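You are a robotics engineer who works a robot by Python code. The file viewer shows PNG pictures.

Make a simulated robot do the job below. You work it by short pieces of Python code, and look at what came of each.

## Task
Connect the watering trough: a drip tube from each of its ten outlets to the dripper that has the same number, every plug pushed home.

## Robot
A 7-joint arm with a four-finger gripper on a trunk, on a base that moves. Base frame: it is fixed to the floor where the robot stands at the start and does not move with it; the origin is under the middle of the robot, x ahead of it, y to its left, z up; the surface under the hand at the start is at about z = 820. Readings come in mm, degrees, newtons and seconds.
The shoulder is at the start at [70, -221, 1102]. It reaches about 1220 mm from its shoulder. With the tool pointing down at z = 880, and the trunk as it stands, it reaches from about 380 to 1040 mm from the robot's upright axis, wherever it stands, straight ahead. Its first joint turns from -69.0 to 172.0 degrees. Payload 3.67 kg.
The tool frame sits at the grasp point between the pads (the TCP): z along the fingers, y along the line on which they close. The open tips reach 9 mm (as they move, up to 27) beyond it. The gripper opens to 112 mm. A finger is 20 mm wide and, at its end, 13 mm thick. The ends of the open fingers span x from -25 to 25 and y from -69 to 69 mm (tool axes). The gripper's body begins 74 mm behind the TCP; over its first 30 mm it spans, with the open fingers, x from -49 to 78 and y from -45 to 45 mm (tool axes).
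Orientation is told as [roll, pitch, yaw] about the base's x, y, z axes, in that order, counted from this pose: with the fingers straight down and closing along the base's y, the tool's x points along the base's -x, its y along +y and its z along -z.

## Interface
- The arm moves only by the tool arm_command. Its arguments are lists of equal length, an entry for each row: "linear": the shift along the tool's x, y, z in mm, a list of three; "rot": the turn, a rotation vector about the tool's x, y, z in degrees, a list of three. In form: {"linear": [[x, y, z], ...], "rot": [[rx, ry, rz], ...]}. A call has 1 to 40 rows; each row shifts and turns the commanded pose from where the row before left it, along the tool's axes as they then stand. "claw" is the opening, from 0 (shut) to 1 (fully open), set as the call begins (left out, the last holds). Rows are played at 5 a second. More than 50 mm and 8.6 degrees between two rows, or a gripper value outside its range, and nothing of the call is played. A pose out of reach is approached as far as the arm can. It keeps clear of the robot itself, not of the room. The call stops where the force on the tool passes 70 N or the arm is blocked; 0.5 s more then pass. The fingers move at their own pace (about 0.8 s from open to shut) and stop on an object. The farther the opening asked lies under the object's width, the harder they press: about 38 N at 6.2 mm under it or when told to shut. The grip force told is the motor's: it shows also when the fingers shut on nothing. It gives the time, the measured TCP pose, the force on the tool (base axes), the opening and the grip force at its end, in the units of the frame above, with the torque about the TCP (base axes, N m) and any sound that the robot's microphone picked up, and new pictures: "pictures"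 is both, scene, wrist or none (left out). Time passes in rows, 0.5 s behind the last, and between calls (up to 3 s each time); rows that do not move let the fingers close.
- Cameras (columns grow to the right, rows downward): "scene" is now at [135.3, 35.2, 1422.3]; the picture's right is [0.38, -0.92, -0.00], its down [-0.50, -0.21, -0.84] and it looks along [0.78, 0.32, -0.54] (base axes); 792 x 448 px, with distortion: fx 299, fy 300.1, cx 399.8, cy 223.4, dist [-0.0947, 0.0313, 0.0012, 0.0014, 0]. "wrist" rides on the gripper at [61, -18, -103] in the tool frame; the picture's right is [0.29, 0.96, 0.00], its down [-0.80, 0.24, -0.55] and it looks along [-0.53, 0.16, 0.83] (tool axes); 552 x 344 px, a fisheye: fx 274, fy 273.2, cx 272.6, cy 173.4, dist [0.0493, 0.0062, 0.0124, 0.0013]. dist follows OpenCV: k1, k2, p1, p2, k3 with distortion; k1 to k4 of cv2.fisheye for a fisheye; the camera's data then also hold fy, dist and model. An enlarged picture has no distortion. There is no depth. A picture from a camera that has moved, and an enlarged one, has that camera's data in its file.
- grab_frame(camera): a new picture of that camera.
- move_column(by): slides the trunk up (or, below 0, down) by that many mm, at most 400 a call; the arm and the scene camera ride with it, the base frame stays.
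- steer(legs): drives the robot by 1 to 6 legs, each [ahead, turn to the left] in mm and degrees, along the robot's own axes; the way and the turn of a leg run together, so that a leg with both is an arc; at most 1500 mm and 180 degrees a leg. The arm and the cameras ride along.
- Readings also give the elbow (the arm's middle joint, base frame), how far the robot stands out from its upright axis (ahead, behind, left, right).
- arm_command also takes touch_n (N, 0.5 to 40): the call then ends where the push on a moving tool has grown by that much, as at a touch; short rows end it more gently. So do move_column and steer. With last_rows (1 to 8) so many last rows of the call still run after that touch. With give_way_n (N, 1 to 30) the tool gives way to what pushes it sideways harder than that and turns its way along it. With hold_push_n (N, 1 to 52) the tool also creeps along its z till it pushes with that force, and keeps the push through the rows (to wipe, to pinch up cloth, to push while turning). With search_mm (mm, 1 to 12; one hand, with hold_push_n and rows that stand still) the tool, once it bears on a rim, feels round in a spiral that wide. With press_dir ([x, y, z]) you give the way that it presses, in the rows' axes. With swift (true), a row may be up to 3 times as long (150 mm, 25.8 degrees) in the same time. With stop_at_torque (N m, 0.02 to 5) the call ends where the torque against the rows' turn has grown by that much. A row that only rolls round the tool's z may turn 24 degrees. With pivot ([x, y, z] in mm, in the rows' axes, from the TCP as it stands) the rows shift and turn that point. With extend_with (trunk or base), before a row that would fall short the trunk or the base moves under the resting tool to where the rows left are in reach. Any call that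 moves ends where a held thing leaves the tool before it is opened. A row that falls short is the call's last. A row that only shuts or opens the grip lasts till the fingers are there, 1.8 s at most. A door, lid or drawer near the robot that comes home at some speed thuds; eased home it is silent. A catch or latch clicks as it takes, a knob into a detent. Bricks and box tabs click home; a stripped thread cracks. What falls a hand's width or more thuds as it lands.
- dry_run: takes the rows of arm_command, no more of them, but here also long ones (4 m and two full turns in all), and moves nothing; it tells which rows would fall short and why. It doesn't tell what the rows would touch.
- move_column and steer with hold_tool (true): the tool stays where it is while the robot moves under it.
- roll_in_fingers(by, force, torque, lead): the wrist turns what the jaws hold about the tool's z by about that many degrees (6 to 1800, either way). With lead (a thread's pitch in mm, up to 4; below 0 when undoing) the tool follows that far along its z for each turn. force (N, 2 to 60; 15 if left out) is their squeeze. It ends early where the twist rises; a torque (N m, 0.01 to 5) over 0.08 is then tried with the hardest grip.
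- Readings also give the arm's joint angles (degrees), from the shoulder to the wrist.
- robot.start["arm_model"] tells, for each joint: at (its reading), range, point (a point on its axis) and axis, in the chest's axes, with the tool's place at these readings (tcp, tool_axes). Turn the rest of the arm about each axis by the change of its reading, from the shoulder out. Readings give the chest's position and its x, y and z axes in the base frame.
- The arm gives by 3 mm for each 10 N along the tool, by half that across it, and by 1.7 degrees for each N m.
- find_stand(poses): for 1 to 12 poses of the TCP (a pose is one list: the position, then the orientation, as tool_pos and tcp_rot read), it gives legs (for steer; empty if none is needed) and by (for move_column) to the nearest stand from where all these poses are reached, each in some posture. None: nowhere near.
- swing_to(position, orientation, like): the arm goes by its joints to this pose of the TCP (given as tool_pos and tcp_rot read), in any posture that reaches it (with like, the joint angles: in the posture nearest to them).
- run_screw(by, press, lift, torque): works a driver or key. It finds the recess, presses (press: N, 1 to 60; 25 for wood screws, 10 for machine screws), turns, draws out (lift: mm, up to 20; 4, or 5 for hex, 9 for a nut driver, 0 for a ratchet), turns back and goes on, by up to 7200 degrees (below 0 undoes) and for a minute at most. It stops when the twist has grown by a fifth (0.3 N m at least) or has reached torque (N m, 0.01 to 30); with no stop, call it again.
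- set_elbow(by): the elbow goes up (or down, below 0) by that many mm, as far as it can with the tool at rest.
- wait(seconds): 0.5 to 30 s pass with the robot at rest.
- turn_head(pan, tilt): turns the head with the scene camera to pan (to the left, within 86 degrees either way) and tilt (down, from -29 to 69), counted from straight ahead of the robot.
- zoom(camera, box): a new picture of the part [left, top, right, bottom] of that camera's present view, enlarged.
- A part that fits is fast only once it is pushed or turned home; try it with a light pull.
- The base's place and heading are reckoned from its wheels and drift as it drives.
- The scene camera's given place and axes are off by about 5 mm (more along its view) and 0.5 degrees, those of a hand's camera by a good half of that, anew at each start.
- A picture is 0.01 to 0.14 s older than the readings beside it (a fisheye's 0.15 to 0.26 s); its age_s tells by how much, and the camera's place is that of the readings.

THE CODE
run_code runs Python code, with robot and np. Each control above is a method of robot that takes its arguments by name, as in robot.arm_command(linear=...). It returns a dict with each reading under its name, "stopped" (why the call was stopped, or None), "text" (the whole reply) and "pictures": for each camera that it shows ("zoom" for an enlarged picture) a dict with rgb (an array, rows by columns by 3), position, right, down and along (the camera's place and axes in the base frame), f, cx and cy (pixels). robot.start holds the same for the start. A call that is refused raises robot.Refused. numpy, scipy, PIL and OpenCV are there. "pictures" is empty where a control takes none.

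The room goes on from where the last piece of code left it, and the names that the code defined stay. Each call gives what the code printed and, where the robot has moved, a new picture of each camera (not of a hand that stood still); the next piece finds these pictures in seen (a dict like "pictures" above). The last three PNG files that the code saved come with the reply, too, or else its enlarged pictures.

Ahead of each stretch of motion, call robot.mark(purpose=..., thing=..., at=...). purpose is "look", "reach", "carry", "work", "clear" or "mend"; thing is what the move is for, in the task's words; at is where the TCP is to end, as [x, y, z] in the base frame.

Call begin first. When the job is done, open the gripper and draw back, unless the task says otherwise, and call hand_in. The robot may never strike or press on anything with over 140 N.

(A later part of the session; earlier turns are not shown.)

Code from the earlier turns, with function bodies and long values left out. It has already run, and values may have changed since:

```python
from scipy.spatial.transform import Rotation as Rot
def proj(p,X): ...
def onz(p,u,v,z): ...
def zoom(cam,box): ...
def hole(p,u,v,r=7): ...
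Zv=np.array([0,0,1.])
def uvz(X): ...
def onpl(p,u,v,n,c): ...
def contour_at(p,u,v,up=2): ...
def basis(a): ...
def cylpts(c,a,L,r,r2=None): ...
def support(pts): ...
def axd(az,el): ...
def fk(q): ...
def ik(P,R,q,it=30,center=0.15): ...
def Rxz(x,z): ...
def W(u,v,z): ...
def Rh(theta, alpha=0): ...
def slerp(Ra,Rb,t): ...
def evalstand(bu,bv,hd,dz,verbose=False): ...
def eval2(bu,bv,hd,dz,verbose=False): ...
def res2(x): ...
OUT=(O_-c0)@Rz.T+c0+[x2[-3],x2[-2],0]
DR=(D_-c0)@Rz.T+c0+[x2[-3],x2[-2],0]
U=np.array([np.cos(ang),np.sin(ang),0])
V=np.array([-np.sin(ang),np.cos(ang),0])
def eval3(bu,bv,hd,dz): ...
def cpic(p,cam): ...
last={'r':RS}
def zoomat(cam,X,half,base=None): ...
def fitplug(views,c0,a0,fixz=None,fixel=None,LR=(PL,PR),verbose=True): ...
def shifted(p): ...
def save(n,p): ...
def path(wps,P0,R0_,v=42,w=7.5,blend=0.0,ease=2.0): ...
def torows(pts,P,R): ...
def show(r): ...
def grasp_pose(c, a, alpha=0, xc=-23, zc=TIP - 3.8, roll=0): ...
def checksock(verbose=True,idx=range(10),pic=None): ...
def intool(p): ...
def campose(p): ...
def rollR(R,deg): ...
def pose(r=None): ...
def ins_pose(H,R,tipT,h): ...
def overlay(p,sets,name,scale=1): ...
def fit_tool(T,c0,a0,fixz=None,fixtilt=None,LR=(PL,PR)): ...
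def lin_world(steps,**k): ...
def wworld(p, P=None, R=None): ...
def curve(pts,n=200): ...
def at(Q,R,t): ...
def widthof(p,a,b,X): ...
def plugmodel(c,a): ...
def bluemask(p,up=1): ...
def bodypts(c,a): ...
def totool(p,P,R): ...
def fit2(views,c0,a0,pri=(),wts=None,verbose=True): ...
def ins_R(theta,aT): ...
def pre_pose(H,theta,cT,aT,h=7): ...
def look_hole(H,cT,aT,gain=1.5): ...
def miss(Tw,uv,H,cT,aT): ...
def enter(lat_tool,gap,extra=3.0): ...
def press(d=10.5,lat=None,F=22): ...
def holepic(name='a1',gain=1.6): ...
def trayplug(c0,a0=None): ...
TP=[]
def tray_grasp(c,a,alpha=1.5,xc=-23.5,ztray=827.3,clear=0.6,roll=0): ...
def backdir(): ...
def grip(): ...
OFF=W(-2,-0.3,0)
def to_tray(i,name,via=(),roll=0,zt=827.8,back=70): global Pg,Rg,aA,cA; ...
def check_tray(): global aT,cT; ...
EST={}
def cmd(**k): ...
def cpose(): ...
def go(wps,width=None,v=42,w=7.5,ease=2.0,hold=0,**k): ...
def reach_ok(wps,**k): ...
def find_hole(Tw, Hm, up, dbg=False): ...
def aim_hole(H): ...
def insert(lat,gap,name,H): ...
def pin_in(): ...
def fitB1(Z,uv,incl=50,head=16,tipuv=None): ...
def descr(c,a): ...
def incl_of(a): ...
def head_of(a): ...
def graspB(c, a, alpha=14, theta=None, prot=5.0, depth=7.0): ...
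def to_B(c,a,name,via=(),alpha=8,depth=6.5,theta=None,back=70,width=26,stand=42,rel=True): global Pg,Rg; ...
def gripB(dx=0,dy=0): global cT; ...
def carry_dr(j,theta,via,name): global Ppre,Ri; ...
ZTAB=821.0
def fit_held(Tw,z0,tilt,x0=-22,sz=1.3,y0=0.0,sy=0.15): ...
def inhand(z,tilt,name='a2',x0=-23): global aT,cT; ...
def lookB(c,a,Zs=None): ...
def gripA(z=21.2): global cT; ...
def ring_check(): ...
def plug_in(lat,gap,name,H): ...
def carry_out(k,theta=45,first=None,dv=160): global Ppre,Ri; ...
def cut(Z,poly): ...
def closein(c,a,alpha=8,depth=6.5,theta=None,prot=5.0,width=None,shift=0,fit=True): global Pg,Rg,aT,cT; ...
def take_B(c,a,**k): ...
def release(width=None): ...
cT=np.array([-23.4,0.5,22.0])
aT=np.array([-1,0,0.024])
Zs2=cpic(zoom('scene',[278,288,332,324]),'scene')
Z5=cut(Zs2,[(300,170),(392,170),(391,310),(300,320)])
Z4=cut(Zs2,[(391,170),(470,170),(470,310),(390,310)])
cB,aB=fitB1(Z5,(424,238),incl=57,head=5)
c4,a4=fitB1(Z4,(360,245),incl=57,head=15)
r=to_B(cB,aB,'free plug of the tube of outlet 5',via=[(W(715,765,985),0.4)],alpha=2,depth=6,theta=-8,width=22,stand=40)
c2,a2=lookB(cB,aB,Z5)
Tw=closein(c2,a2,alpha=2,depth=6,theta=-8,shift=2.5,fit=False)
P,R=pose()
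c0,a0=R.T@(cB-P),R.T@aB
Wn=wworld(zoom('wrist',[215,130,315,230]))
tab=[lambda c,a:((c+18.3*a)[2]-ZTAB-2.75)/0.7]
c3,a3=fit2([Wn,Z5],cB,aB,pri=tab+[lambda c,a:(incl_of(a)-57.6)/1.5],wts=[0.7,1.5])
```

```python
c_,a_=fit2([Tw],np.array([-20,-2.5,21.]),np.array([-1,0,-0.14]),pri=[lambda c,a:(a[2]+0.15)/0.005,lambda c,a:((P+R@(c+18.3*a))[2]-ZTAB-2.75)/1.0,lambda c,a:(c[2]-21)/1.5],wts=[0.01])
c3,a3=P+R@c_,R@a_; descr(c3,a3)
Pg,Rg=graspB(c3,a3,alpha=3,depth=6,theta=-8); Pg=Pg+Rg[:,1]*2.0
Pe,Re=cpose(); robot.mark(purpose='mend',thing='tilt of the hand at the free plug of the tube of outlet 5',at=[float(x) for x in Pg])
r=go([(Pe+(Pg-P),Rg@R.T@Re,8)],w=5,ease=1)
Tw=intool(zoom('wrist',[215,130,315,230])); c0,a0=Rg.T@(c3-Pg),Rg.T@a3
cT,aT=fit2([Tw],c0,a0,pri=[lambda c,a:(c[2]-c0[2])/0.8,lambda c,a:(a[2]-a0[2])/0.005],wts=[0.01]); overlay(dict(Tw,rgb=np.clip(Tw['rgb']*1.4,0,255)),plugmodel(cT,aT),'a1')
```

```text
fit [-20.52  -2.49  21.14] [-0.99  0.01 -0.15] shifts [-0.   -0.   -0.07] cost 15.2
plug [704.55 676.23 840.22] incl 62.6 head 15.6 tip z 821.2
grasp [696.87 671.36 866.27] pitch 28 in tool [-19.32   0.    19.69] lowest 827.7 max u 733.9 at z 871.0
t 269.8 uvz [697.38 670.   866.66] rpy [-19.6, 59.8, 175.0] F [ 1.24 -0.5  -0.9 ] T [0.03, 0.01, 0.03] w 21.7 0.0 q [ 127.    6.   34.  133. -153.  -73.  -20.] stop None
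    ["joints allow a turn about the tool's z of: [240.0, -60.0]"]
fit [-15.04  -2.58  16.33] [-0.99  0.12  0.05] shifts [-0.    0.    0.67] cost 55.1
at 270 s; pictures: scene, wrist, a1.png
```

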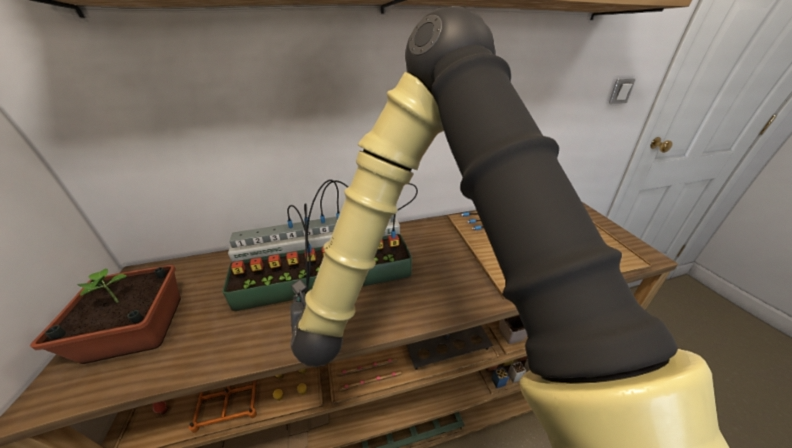

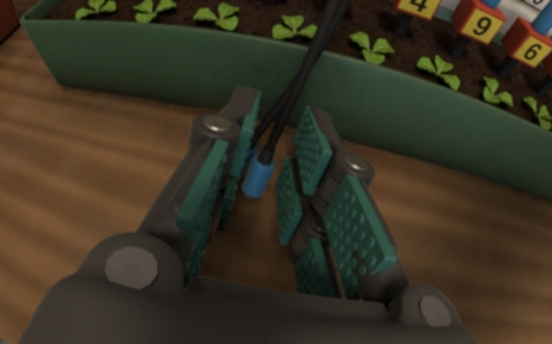

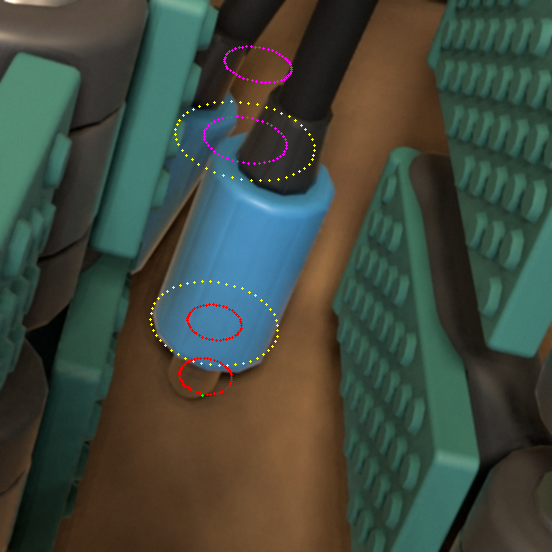

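```python
poly=[(100,60),(245,60),(238,128),(203,163),(160,275),(100,290)]
cT,aT=fit2([cut(Tw,poly)],c0,a0,pri=[lambda c,a:(c[2]-c0[2])/0.8,lambda c,a:(a[2]-0.06)/0.005],wts=[0.01])
cmd(linear=[[0.6,0,0],[0,0,0],[0,0,0]],rot=[[0,0,0]]*3,claw=4/112)
Tw=intool(zoom('wrist',[215,130,315,230])); cT,aT=fit_held(cut(Tw,[(100,60),(245,60),(238,128),(203,163),(100,200)]),cT[2],0.06,-19.5); overlay(dict(Tw,rgb=np.clip(Tw['rgb']*1.4,0,255)),plugmodel(cT,aT),'a2')
if 12<last['r']['grip_width']<13.8:
    res_=carry_dr(2,22,[(W(690,672,905),0.15,18),(W(712,712,968),0.6,28),(W(765,745,985),0.9,28)],'5')
    Zs=cpic(zoom('scene',[215,150,415,330]),'scene'); save('a3',Zs)
```

```text
fit [-19.28  -0.35  19.76] [-1.   -0.04  0.06] shifts [-0.   -0.   -0.24] cost 5.5
t 270.8 uvz [697.24 670.4  867.41] rpy [-19.6, 59.8, 175.0] F [-0.95 -0.26  0.4 ] T [0.01, -0.02, -0.03] w 13.0 31.8 q [ 127.    6.   34.  133. -153.  -72.  -20.] stop None
    ['mean force: [-0.02, 0.05, 0.21]', "joints allow a turn about the tool's z of: [240.0, -60.0]"]
free y -0.53 dz 2.3 [-20.87  -0.22  22.02] cost 0.9
t 273.7 uvz [798.65 751.73 974.68] rpy [-0.9, 86.5, 166.3] F [ 0.43 -0.47 -0.2 ] T [0.01, 0.0, 0.0] w 13.0 31.4 q [ 129.  -13.   37.  108. -123.  -93.  -30.] stop None
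    ["joints allow a turn about the tool's z of: [220.0, -30.0]"]
aim [798.91 751.31 974.35]
hole px [210.41 402.5 ] score 0.34
hole [-49.1    1.48  24.15] gap 7.3 miss by picture [0.03 1.7  0.44] by model [0.03 0.34 0.45]
at 274 s; pictures: scene, wrist, a2.png, a1.png, a3.png
```

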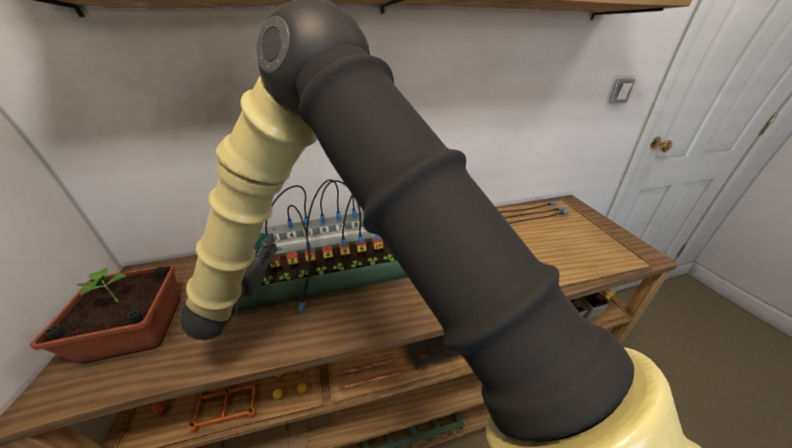

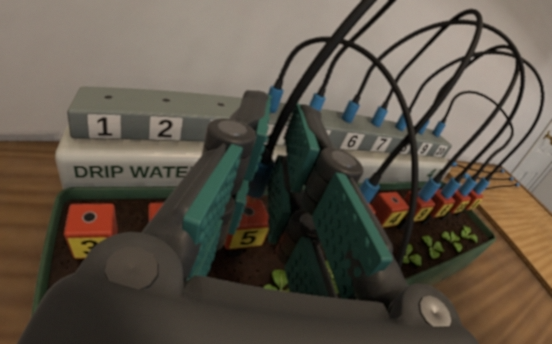

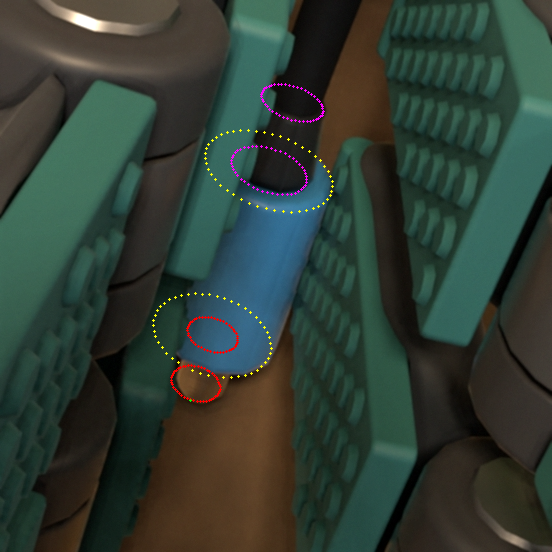

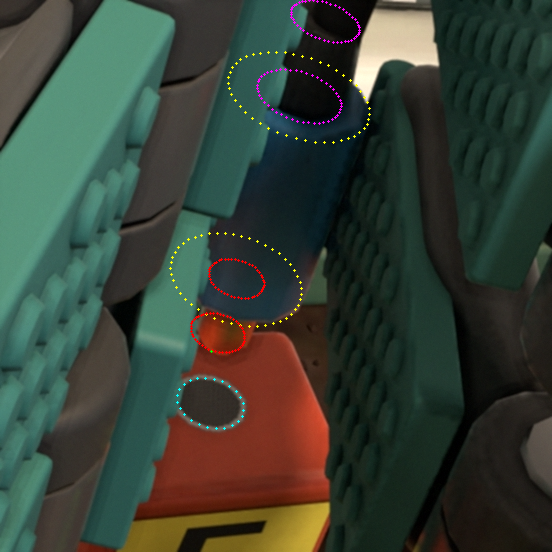

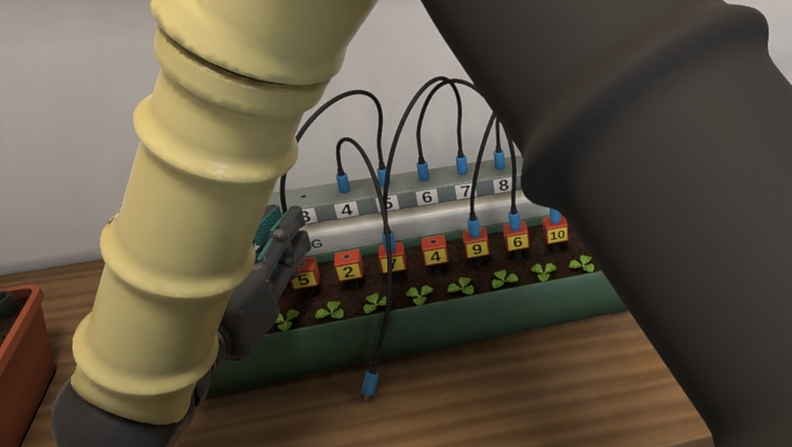

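```python
r=plug_in([0,1.3,0.5],7.4,'dripper 5',DR[2])
Zs2=cpic(zoom('scene',[274,288,328,324]),'scene'); save('a3',Zs2)
```

```text
t 275.1 uvz [798.75 749.71 965.6 ] rpy [-1.4, 86.5, 165.6] F [0.33 1.47 1.5 ] T [0.01, -0.04, 0.0] w 13.0 31.2 q [ 128.  -13.   37.  108. -123.  -94.  -29.] stop None
    ["joints allow a turn about the tool's z of: [220.0, -30.0]"]
  went [ 0.1  -2.01 -9.08] of 10.4
t 277.3 uvz [798.36 750.55 957.35] rpy [-7.3, 87.0, 160.0] F [ 0.26  4.21 12.6 ] T [0.05, -0.24, 0.04] w 12.8 31.0 q [ 127.  -14.   36.  108. -124.  -94.  -28.] stop None
    ["joints allow a turn about the tool's z of: [220.0, -30.0]", 'heard: snap']
  went [-0.39  0.83 -8.25]
at 277 s; pictures: scene, wrist, a1.png, a2.png, a3.png
```

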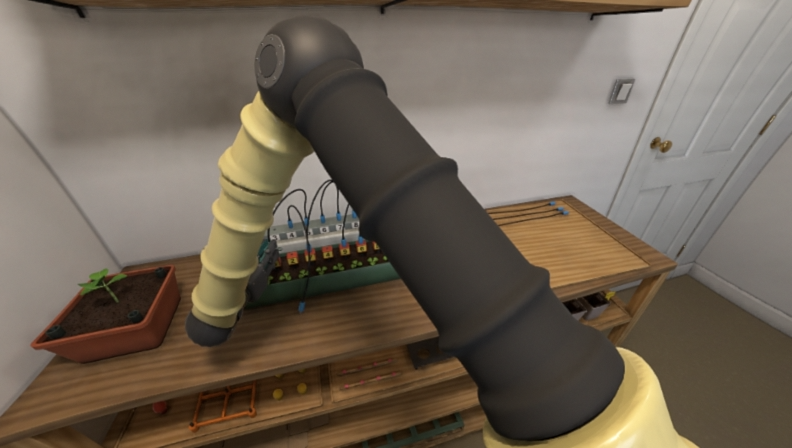

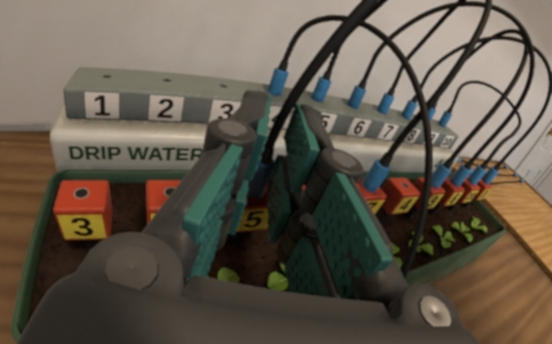

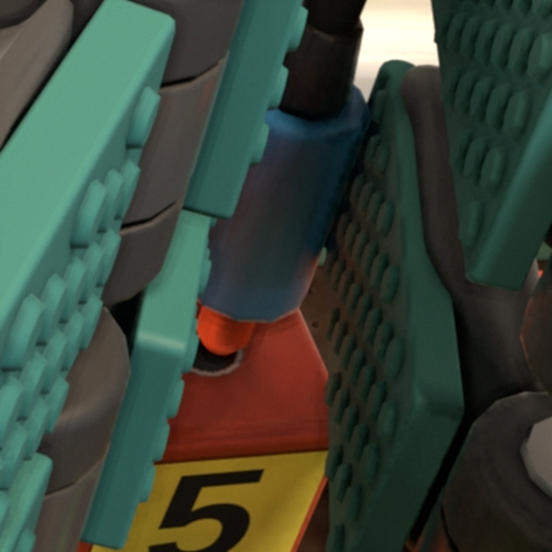

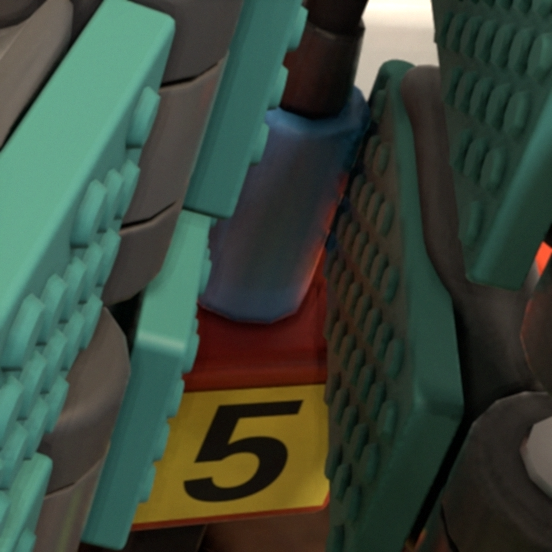

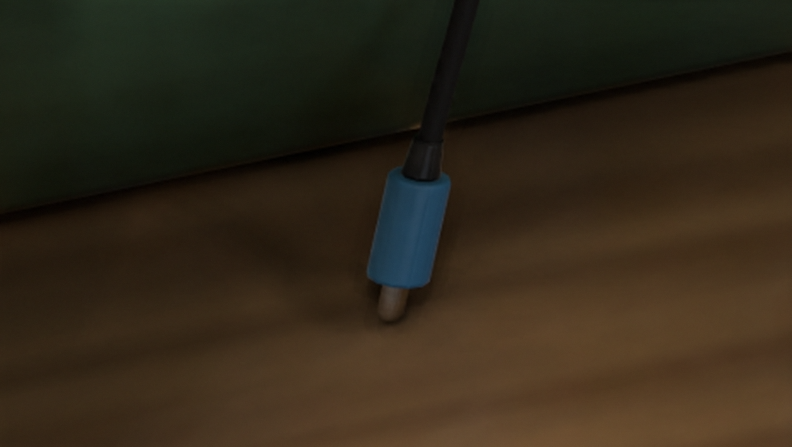

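```python
cB,aB=fitB1(Zs2,(409,230),incl=57,head=25)
r=to_B(cB,aB,'free plug of the tube of outlet 4',via=[(W(700,745,945),0.6)],alpha=2,depth=6,theta=14,back=45,width=24,stand=40)
if r: c2,a2=lookB(cB,aB,Zs2); graspB(c2,a2,alpha=2,depth=6,theta=14)
```

```text
plug [714.29 689.57 838.22] incl 52.2 head 35.4 tip z 821.0
grasp [709.18 686.27 865.13] pitch 38 in tool [-19.21  -0.    19.79] lowest 824.8 max u 752.3 at z 873.0
t 278.8 uvz [798.46 750.53 957.13] rpy [-7.6, 87.0, 159.6] F [-1.04 -0.85  0.5 ] T [-0.01, 0.01, 0.02] w 24.0 0.1 q [ 127.  -14.   36.  108. -124.  -94.  -28.] stop None
    ['mean force: [-0.41, -0.03, 0.13]', "joints allow a turn about the tool's z of: [220.0, -30.0]"]
t 281.3 uvz [678.3  694.29 888.89] rpy [-16.2, 50.3, 154.5] F [-0.27  0.24 -0.4 ] T [-0.01, -0.02, -0.02] w 24.2 0.1 q [ 126.    5.   47.  127. -120.  -78.  -22.] stop None
    ["joints allow a turn about the tool's z of: [220.0, -120.0]"]
plug [714.36 689.79 836.97] incl 46.8 head 36.8 tip z 820.9
plug [713.53 689.78 838.66] incl 54.8 head 38.8 tip z 820.9
grasp [706.84 686.49 865.22] pitch 35 in tool [-19.21  -0.    19.79] lowest 824.8 max u 749.6 at z 875.0
at 281 s; pictures: scene, wrist, a1.png
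```

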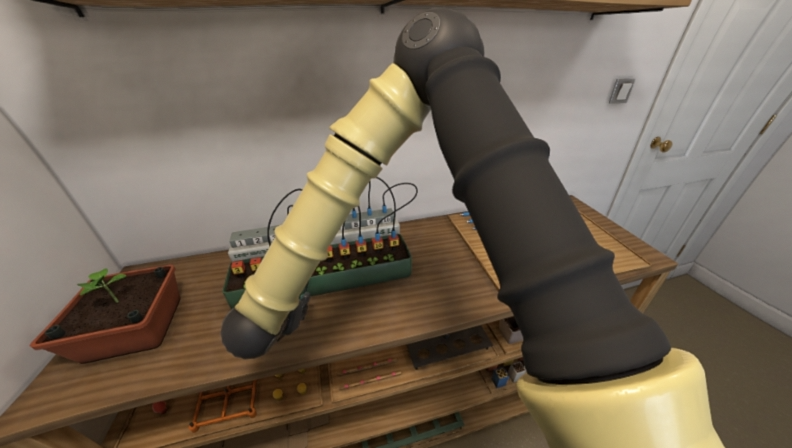

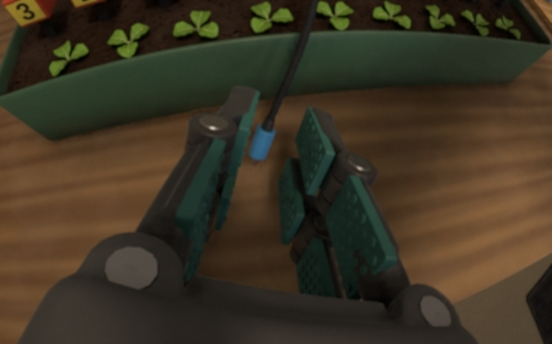

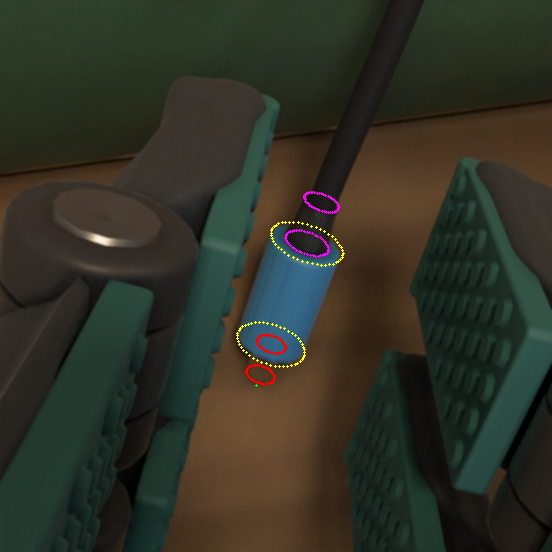

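```python
if take_B(c2,a2,alpha=3,depth=6,theta=18):
    res_=carry_dr(5,18,[(W(704,682,905),0.15,18),(W(722,652,985),0.65,28),(W(765,623,1005),0.95,24)],'4')
    Zs=cpic(zoom('scene',[230,150,430,320]),'scene'); save('a3',Zs)
```

```text
grasp [707.84 687.26 865.54] pitch 36 in tool [-19.32  -0.    19.69] lowest 825.6 max u 751.3 at z 874.0
t 282.6 uvz [707.72 687.08 865.36] rpy [-16.4, 51.9, 151.7] F [-0.61  0.6  -0.6 ] T [-0.03, -0.01, -0.02] w 23.3 0.1 q [ 123.    4.   45.  123. -121.  -79.  -21.] stop None
    ["joints allow a turn about the tool's z of: [230.0, -120.0]"]
fit [-20.03   0.55  19.74] [-1.   -0.01  0.05] shifts [-0.    0.   -0.12] cost 5.0
planned [-19.32  -0.    19.69] [-1.   -0.    0.05]
t 283.2 uvz [708.58 687.74 864.96] rpy [-16.5, 51.8, 151.3] F [-0.09  0.72 -0.4 ] T [0.03, 0.0, -0.02] w 12.8 30.3 q [ 123.    4.   45.  123. -121.  -79.  -21.] stop None
    ['mean force: [0.01, 0.04, 0.21]', "joints allow a turn about the tool's z of: [230.0, -120.0]"]
free y -0.21 dz 0.9 [-21.03  -0.08  20.61] cost 0.6
t 286.3 uvz [798.96 610.44 975.  ] rpy [-4.2, 87.0, 166.5] F [0.36 0.35 0.1 ] T [0.0, -0.05, -0.02] w 12.8 29.6 q [ 131.   -2.   29.  122. -137.  -92.  -23.] stop None
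    ["joints allow a turn about the tool's z of: [230.0, -50.0]"]
aim [799.62 611.29 974.25]
hole px [198.57 411.25] score 0.41
hole [-49.66   0.47  23.1 ] gap 7.7 miss by picture [0.06 0.55 1.03] by model [ 0.02 -0.94  0.43]
at 286 s; pictures: scene, wrist, a2.png, a1.png, a3.png
```

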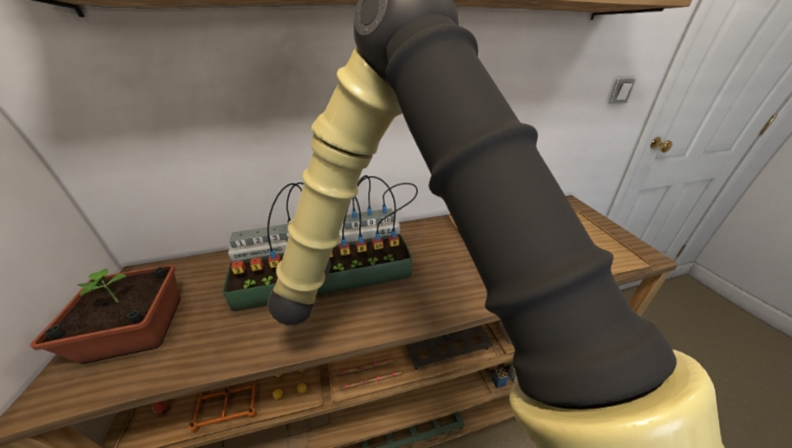

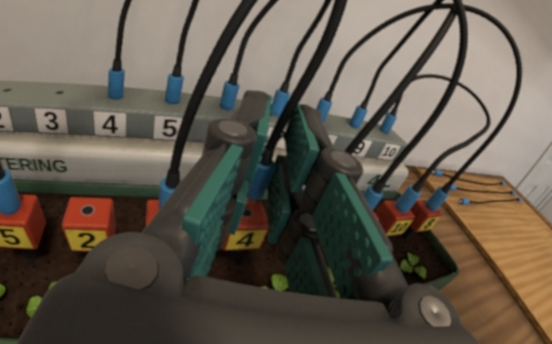

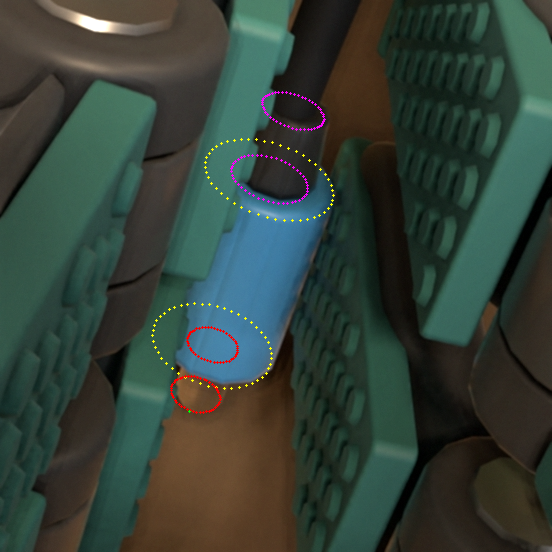

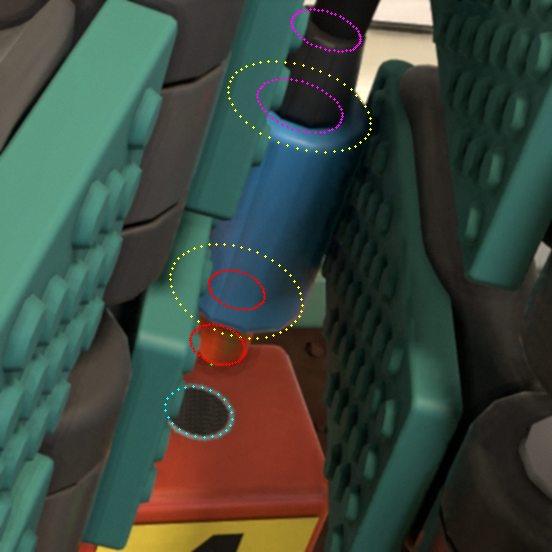

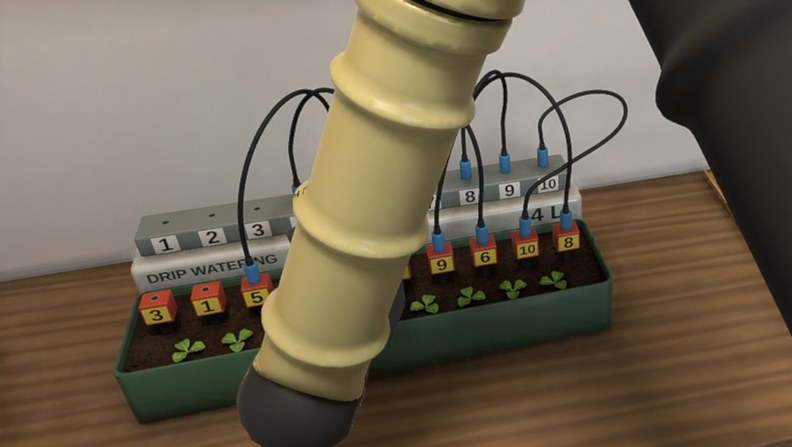

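```python
r=plug_in([0,0.0,0.0],7.6,'dripper 4',DR[5])
```

```text
t 288.0 uvz [799.5  610.3  964.89] rpy [-4.4, 87.1, 166.3] F [-1.4   0.73  0.1 ] T [0.03, 0.04, -0.01] w 12.8 29.8 q [ 130.   -3.   29.  121. -137.  -92.  -22.] stop stopped in row 6: the force on the tool changed by as much as was asked; the commanded pose now lies on the row's line, as far along as the tool got
    ["joints allow a turn about the tool's z of: [230.0, -50.0]", "stopped in row 6: the force on the tool changed by as much as was asked; the commanded pose now lies on the row's line, as far along as the tool got"]
  went [  0.54  -0.15 -10.1 ] of 10.6
at 288 s; pictures: scene, wrist, a1.png
```

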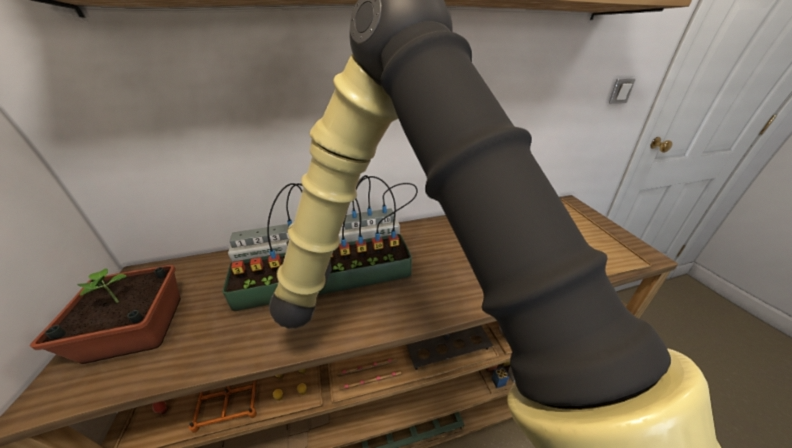

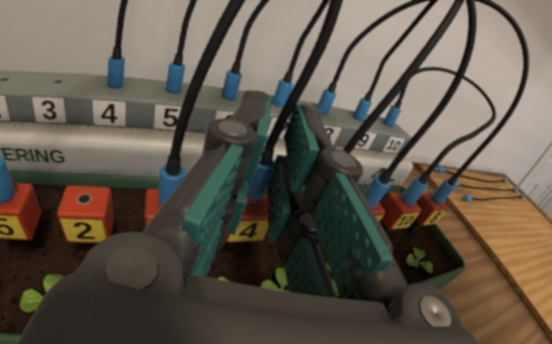

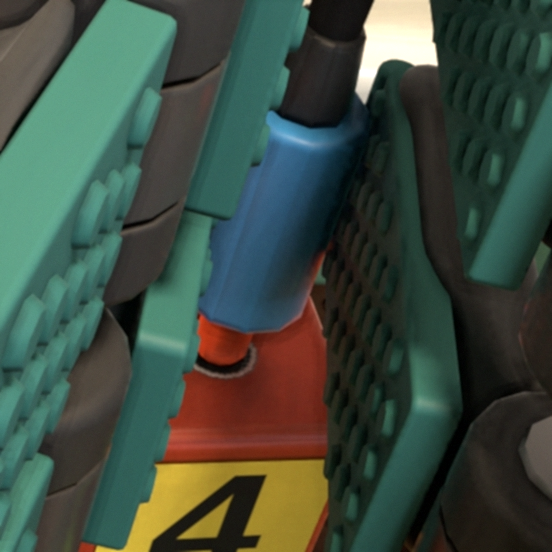

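```python
robot.mark(purpose='work',thing='plug of tube 4 into dripper 4',at=[float(x) for x in cpose()[0]])
r=press(12)
print(r['text'] if isinstance(r,dict) else r)
import inspect
```

```text
t 290.3 uvz [798.07 611.42 957.91] rpy [-11.1, 87.3, 159.8] F [-1.42  3.87  7.6 ] T [0.05, -0.07, 0.03] w 12.8 29.9 q [ 130.   -3.   28.  121. -137.  -93.  -21.] stop None
    ["joints allow a turn about the tool's z of: [220.0, -50.0]", 'heard: snap']
  went [-1.43  1.12 -6.98]
t: 290.3
tool_pos: [693.8, 727.6, 958.1]
tcp_rot: [-11.1, 87.3, 159.8]
ft_force: [-2.0, 3.6, 7.6]
ft_torque: [0.05, -0.07, 0.03]
grip_width: 12.8
gripper_force: 29.9
joint angles: [129.5, -3.2, 28.2, 121.2, -137.1, -92.8, -21.1]
elbow: [462.8, 557.0, 1405.6]
joints allow a turn about the tool's z of: [220.0, -50.0]
trunk travel left (down, up): [-548.0, 292.0]
robot x, y, heading: [-58.2, 608.6, 14.7]
stands out: [790.0, 280.0, 300.0, 300.0]
chest position: [-55.7, 607.7, 1100.5]
chest axes: [[0.9678, 0.2519, 0.0004], [-0.2519, 0.9678, -0.0001], [-0.0005, 0.0, 1.0]]
head pan, tilt: [-22.0, 33.0]
heard: snap
at 290 s; pictures: scene, wrist
```

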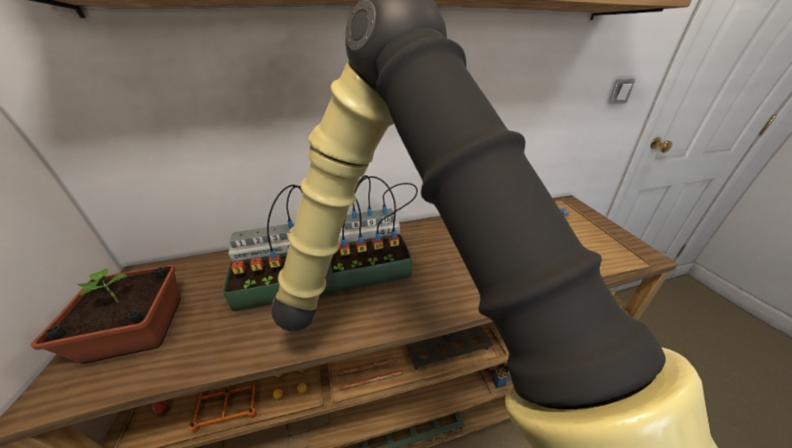

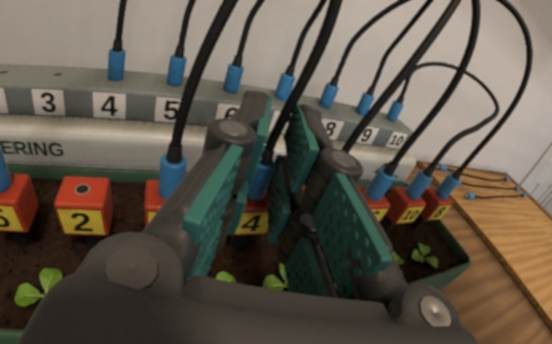

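```python
print(U,V); print([uvz(t[0]) for t in TP] if isinstance(TP,list) else {k:(uvz(v[0]),uvz(v[1])) for k,v in TP.items()})
```

```text
[0.99 0.16 0.  ] [-0.16  0.99  0.  ]
[array([633.15, 111.87, 835.8 ]), array([673.16, 110.59, 835.8 ]), array([712.89, 107.9 , 835.8 ]), array([752.96, 123.89, 835.8 ]), array([806.01, 116.25, 835.8 ]), array([848.18,  56.8 , 835.8 ]), array([908.84,  98.01, 835.8 ]), array([952.2 ,  96.08, 835.8 ]), array([1001.  ,   97.44,  835.8 ])]
at 290 s; pictures: none, as the robot has not moved
```

```python
RELW=26
cA,aA=TP[6]; Pg,Rg=tray_grasp(cA,aA,xc=-22.8,ztray=828.5,roll=0)
P,R,h=backdir()
wps=[(P-h*70+Zv*14,R,22),(W(735,420,975),slerp(R,Rg,0.3)),(W(765,230,965),slerp(R,Rg,0.75)),(Pg-Rg[:,2]*70,Rg,30)]
print(uvz(Pg),uvz(Pg-Rg[:,2]*70),uvz(Rg.T))
if reach_ok(wps):
    robot.mark(purpose='clear',thing='seated plug',at=[float(a) for a in wps[0][0]])
    release()
    robot.mark(purpose='reach',thing='drip tube for outlet 3',at=[float(a) for a in Pg])
    r=go(wps,ease=2)
    p0=zoomat('scene',(OUT[2]+DR[2])/2,40); save('a1',p0['rgb'])
    e=[]
    for X in [OUT[0],OUT[1],OUT[2],DR[0],DR[1],DR[3]]:
        uv=proj(p0,X)[0]; hh=hole(p0,*uv,8); e.append(uvz(onz(p0,*hh,X[2])-X)[:2])
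    e0=np.array(e); print(e0)
```

```text
[907.75  74.67 856.45] [907.66  72.84 926.42] [[-0.05 -1.   -0.03]
 [-1.    0.05  0.  ]
 [ 0.    0.03 -1.  ]]
t 291.3 uvz [800.5  609.77 957.17] rpy [-12.9, 87.1, 158.0] F [ 0.29 -0.75 -0.8 ] T [0.02, 0.04, -0.01] w 26.9 0.1 q [ 130.   -3.   28.  121. -137.  -93.  -21.] stop None
    ['mean force: [-0.41, 0.38, 0.27]', "joints allow a turn about the tool's z of: [220.0, -50.0]"]
t 297.5 uvz [909.99  71.95 927.15] rpy [-0.3, -1.4, 96.6] F [-0.51  0.59 -0.9 ] T [-0.03, 0.01, 0.04] w 26.9 0.0 q [128.  53.  31.  74. -59. -72. -78.] stop None
    ["joints allow a turn about the tool's z of: [310.0, -90.0]"]
[[3.12 0.96]
 [3.18 0.79]
 [3.04 0.59]
 [0.88 0.26]
 [1.05 0.24]
 [0.96 0.1 ]]
at 298 s; pictures: scene, wrist, a1.png
```

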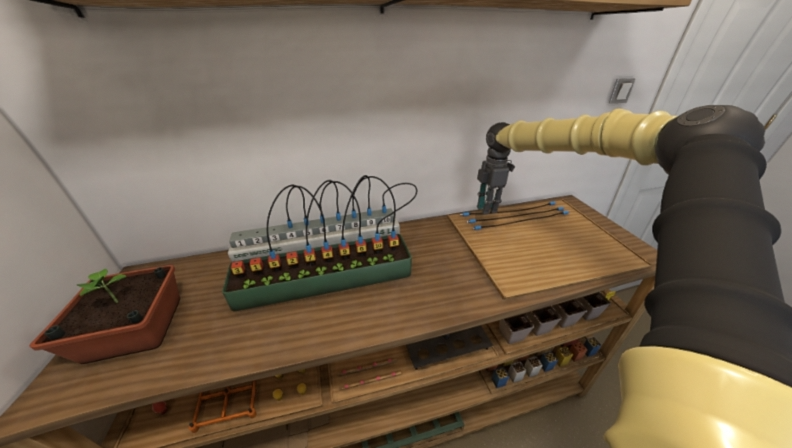

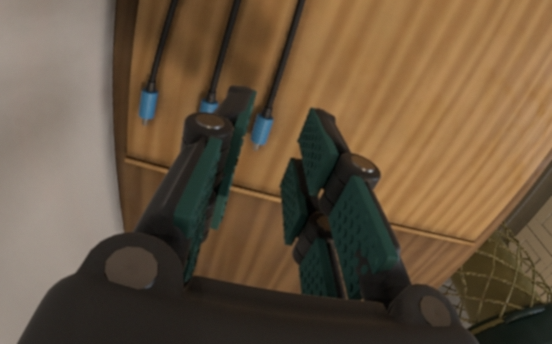

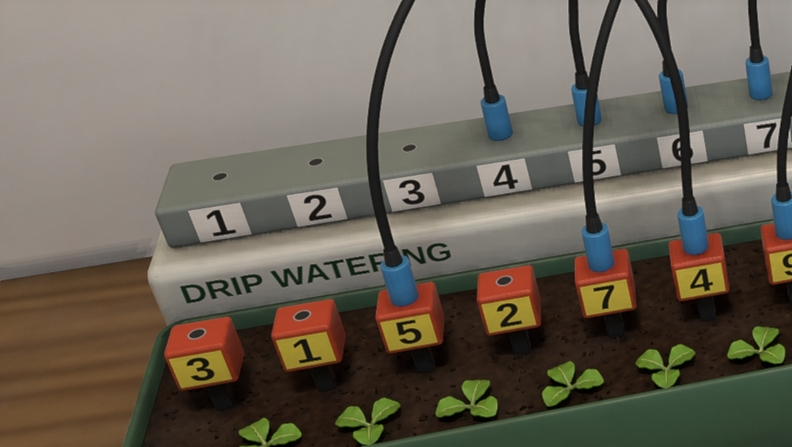

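```python
def emul(wps,ang,start):
    # as if the base were turned by ang
    B=np.array([-58.2,608.6,0]); Q=Rot.from_euler('z',-ang,degrees=True).as_matrix()
    T=lambda p,R:(B+Q@(p-B),Q@R)
    P,R=cpose(); s=T(*start)
    pts=path([T(w[0],w[1])+tuple(w[2:]) for w in wps],s[0],s[1],80,14,ease=1)
    lin,rot=torows([s]+pts,P,R)
    t=robot.dry_run(linear=lin[:40],rot=rot[:40])['text']
    print(ang,len(lin),t[:420].replace('\n',' | '))
    return t
cT0=np.array([-23.5,0,21.2]); aT0=np.array([-1,0,0.0])
def wps_out(k,theta,dv,P,R):
    vk=OUT[k]@V; Rc=rollR(Rh(35,-5),60)
    Ppre,Ri=pre_pose(OUT[k]+OFF,theta,cT0,aT0); tn=np.tan(np.radians(theta))
    return [(P+Zv*35,R),(W(780,260,1110),slerp(R,Rc,0.4)),(W(720,480,1190),slerp(R,Rc,0.85)),(W(692,vk+dv-70,1185),Rc),(W(692,vk+dv,1150),Rc),
       (W(705,vk+dv-8,1090),rollR(Rh(min(36,theta),-4),55)),(W(775,vk+105*min(1,tn+0.15),1030),rollR(Rh(min(40,theta),-2),38)),(W(850,vk+55*tn,1006),rollR(Ri,14)),(Ppre,Ri),(Ppre-Zv*18,Ri)]
for ang in (15,18,22):
    for k in (2,0):
        emul(wps_out(k,38,132,Pg,Rg),ang,(Pg,Rg))
```

```text
15 20 every row is in reach
15 21 every row is in reach
18 20 every row is in reach
18 21 every row is in reach
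22 20 would fall short: row 8, 9, 10, 11, 12, 13, 14, 15, 16, 17, 18, 19, 20 (row 8: the arm would meet the robot's body; short by 38.0 mm and 7.0 degrees; another posture of the arm reaches the last pose; with extend_with the robot looks for a place from which the rows are in reach)
22 21 would fall short: row 8, 9, 10, 11, 12, 13, 14, 15, 16, 17, 18, 19, 20, 21 (row 8: the arm would meet the robot's body; short by 48.0 mm and 9.0 degrees; another posture of the arm reaches the last pose; with extend_with the robot looks for a place from which the rows are in reach)
at 298 s; pictures: scene, wrist
```

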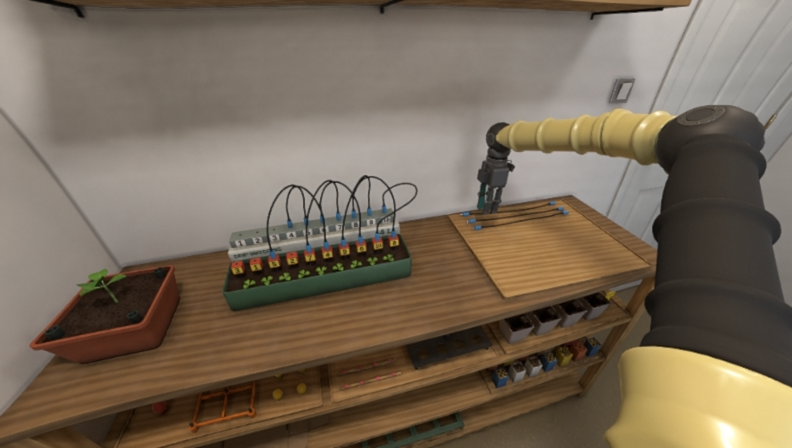

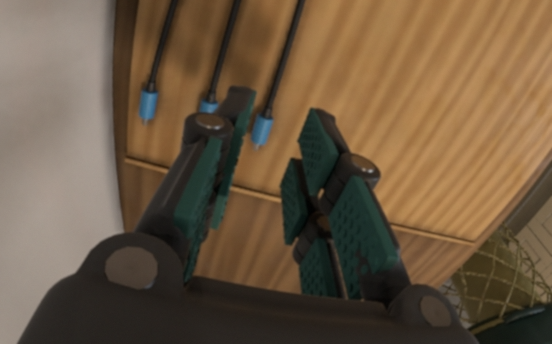

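```python
def wps_B(v,j,theta):
    a=np.cos(np.radians(57))*(-U*np.cos(np.radians(20))+V*np.sin(np.radians(20)))-Zv*np.sin(np.radians(57))
    c=W(710,v,ZTAB+2.75-18.3*a[2])
    Pb,Rb=graspB(c,a,alpha=2,depth=6,theta=14)
    Pd,Rd=pre_pose(DR[j]+OFF,theta,np.array([-19.5,0,21.]),aT0)
    return [(W(700,v+30,960),Rh(25,0)),(Pb-Rb[:,2]*50,Rb),(Pb,Rb),(W(700,v,905),slerp(Rb,Rd,0.15)),(W(715,DR[j]@V+20,975),slerp(Rb,Rd,0.6)),(Pd,Rd),(Pd-Zv*18,Rd)]
for ang in (12,15,17):
    emul(wps_out(0,38,132,Pg,Rg),ang,(Pg,Rg))
    emul(wps_out(0,38,132,Pg,Rg)[:-1]+wps_B(830,0,22),ang,(Pg,Rg))
    emul(wps_out(1,38,132,Pg,Rg)[:-1]+wps_B(760,3,20),ang,(Pg,Rg))
# the pot
Zp=cpic(zoom('scene',[20,240,240,364]),'scene'); save('a1',Zp['rgb'])
```

```text
12 21 would fall short: row 16 (row 16: the arm would meet the robot's body; short by 53.0 mm and 3.0 degrees; another posture of the arm reaches the last pose; with extend_with the robot looks for a place from which the rows are in reach)
grasp [704.6  830.18 866.15] pitch 35 in tool [-19.21  -0.    19.79] lowest 829.2 max u 746.4 at z 873.0
12 30 would fall short: row 16 (row 16: the arm would meet the robot's body; short by 38.0 mm and 1.0 degrees; another posture of the arm reaches the last pose; with extend_with the robot looks for a place from which the rows are in reach)
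grasp [704.6  760.18 866.15] pitch 35 in tool [-19.21  -0.    19.79] lowest 829.2 max u 746.4 at z 873.0
12 29 every row is in reach
15 21 every row is in reach
grasp [704.6  830.18 866.15] pitch 35 in tool [-19.21  -0.    19.79] lowest 829.2 max u 746.4 at z 873.0
15 30 every row is in reach
grasp [704.6  760.18 866.15] pitch 35 in tool [-19.21  -0.    19.79] lowest 829.2 max u 746.4 at z 873.0
15 29 every row is in reach
17 21 every row is in reach
grasp [704.6  830.18 866.15] pitch 35 in tool [-19.21  -0.    19.79] lowest 829.2 max u 746.4 at z 873.0
17 30 every row is in reach
grasp [704.6  760.18 866.15] pitch 35 in tool [-19.21  -0.    19.79] lowest 829.2 max u 746.4 at z 873.0
17 29 every row is in reach
at 298 s; pictures: scene, wrist, a1.png
```

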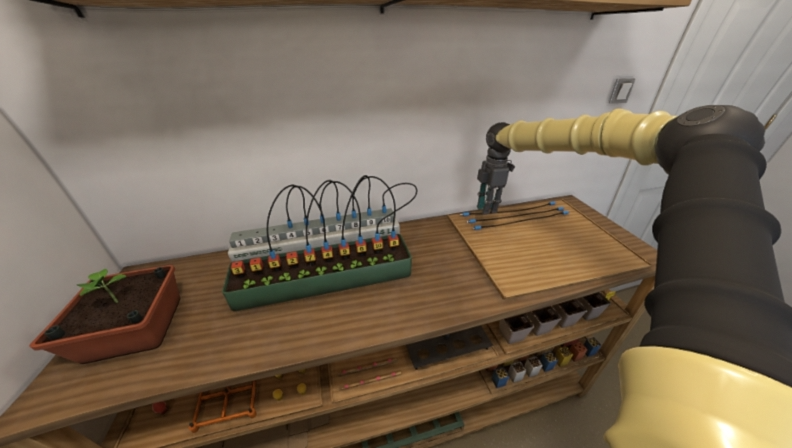

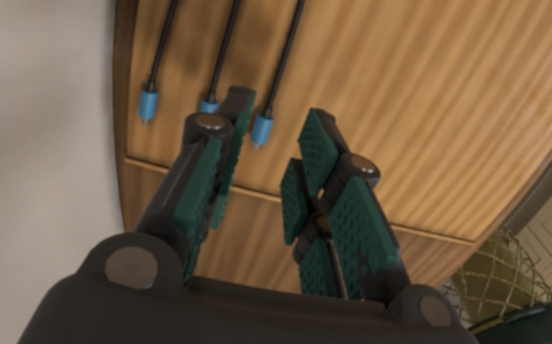

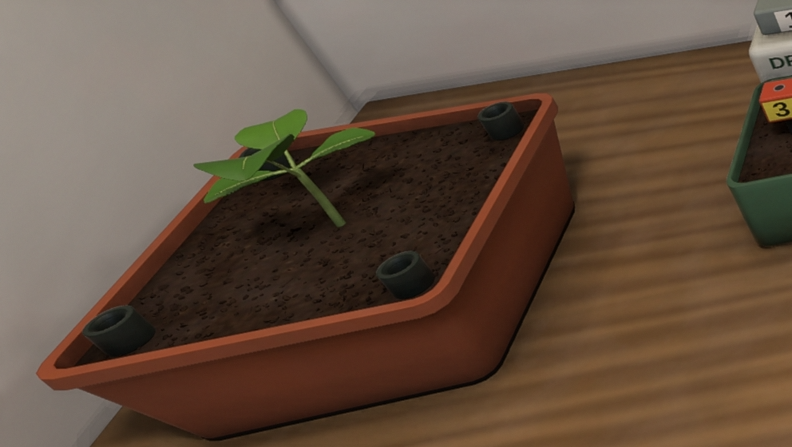

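```python
Sbefore=cpic(robot.grab_frame(camera='scene')['pictures']['scene'],'scene')
Wbefore=wworld(zoom('wrist',[120,40,320,200]))
robot.mark(purpose='reach',thing='drip tube for outlet 3',at=[float(a) for a in Pg])
r=robot.steer(legs=[[0,16]],hold_tool=True); print(r['text']); last['r']=r; EST.clear()
p1=zoomat('scene',(OUT[2]+DR[2])/2,40); save('a1',p1['rgb'])
for X in [OUT[0],OUT[1],OUT[2],DR[0],DR[1],DR[3]]: print(proj(p1,X)[0])
```

```text
t: 301.1
tool_pos: [890.4, 217.5, 928.8]
tcp_rot: [0.1, -1.6, 97.0]
ft_force: [-0.3, -0.4, -1.0]
ft_torque: [0.02, 0.03, -0.04]
grip_width: 26.9
gripper_force: 0.0
joint angles: [161.7, 80.6, 15.2, 83.9, -80.7, -87.1, -69.6]
elbow: [433.5, 48.7, 1181.0]
trunk travel left (down, up): [-550.0, 290.0]
robot x, y, heading: [-56.8, 607.8, 30.9]
stands out: [660.0, 280.0, 301.0, 911.0]
chest position: [-42.7, 584.3, 1102.5]
chest axes: [[0.8577, 0.5142, -0.0001], [-0.514, 0.8574, 0.0237], [0.0123, -0.0203, 0.9997]]
head pan, tilt: [-22.0, 33.0]
[242.04 156.76]
[327.1  155.13]
[412.36 153.5 ]
[203.22 301.77]
[296.06 300.17]
[482.42 296.96]
at 301 s; pictures: scene, wrist, a1.png
```

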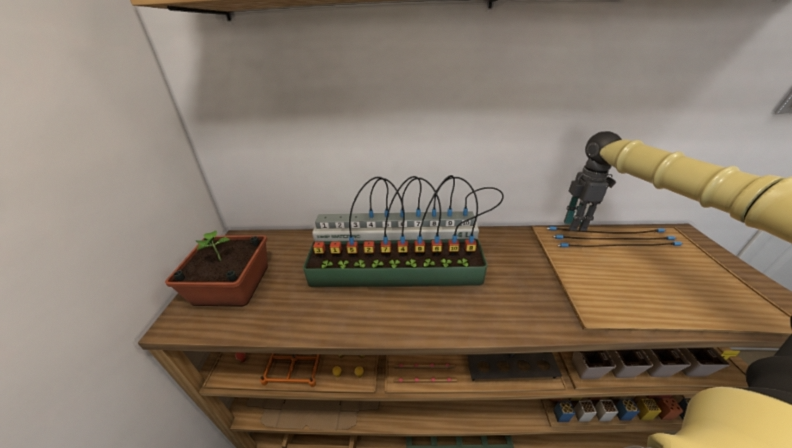

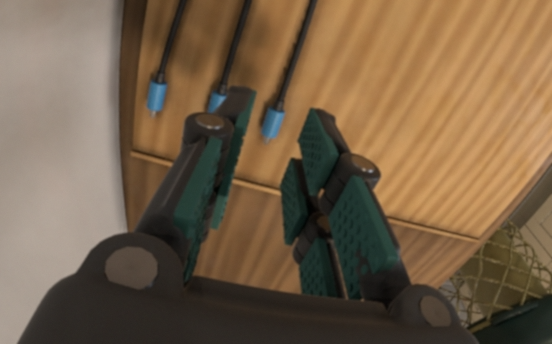

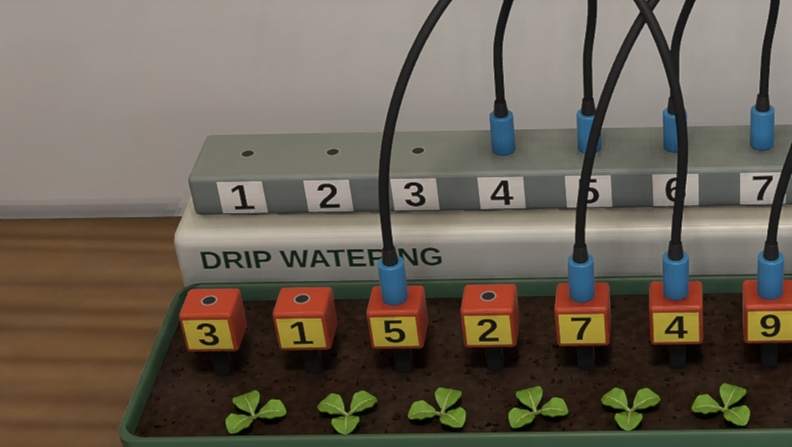

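```python
r=robot.wait(seconds=1.0); print(r['text']); last['r']=r
print(robot.start['text'][:1500])
```

```text
t: 302.1
tool_pos: [891.5, 218.0, 928.7]
tcp_rot: [0.1, -1.6, 97.0]
ft_force: [-0.2, -0.1, -0.1]
mean force: [-0.01, 0.03, -0.14]
ft_torque: [0.03, -0.01, 0.02]
grip_width: 26.9
gripper_force: 0.1
joint angles: [161.5, 80.7, 15.2, 83.5, -80.6, -87.0, -70.0]
elbow: [435.6, 46.8, 1178.7]
trunk travel left (down, up): [-550.0, 290.0]
robot x, y, heading: [-56.8, 607.8, 30.9]
stands out: [659.0, 280.0, 301.0, 910.0]
chest position: [-44.2, 588.8, 1103.4]
chest axes: [[0.8577, 0.5142, -0.0003], [-0.5141, 0.8575, 0.02], [0.0105, -0.0171, 0.9998]]
head pan, tilt: [-22.0, 33.0]
t: 0.0
tool_pos: [631.6, -72.4, 1188.7]
tcp_rot: [0.0, 0.0, 0.0]
ft_force: [0.7, -0.3, -0.7]
ft_torque: [0.01, 0.0, 0.01]
grip_width: 112.0
gripper_force: 0.1
joint angles: [168.0, -0.5, 16.7, 106.5, -3.3, -61.9, 18.0]
elbow: [211.5, -207.0, 1605.3]
trunk travel left (down, up): [-550.0, 290.0]
robot x, y, heading: [-4.5, -1.1, -0.1]
stands out: [694.0, 280.0, 300.0, 300.0]
chest position: [0.8, -0.8, 1102.3]
chest axes: [[1.0, 0.0, -0.0001], [0.0, 1.0, 0.0002], [0.0001, -0.0002, 1.0]]
head pan, tilt: [22.6, 32.8]
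at 302 s; pictures: scene, wrist
```

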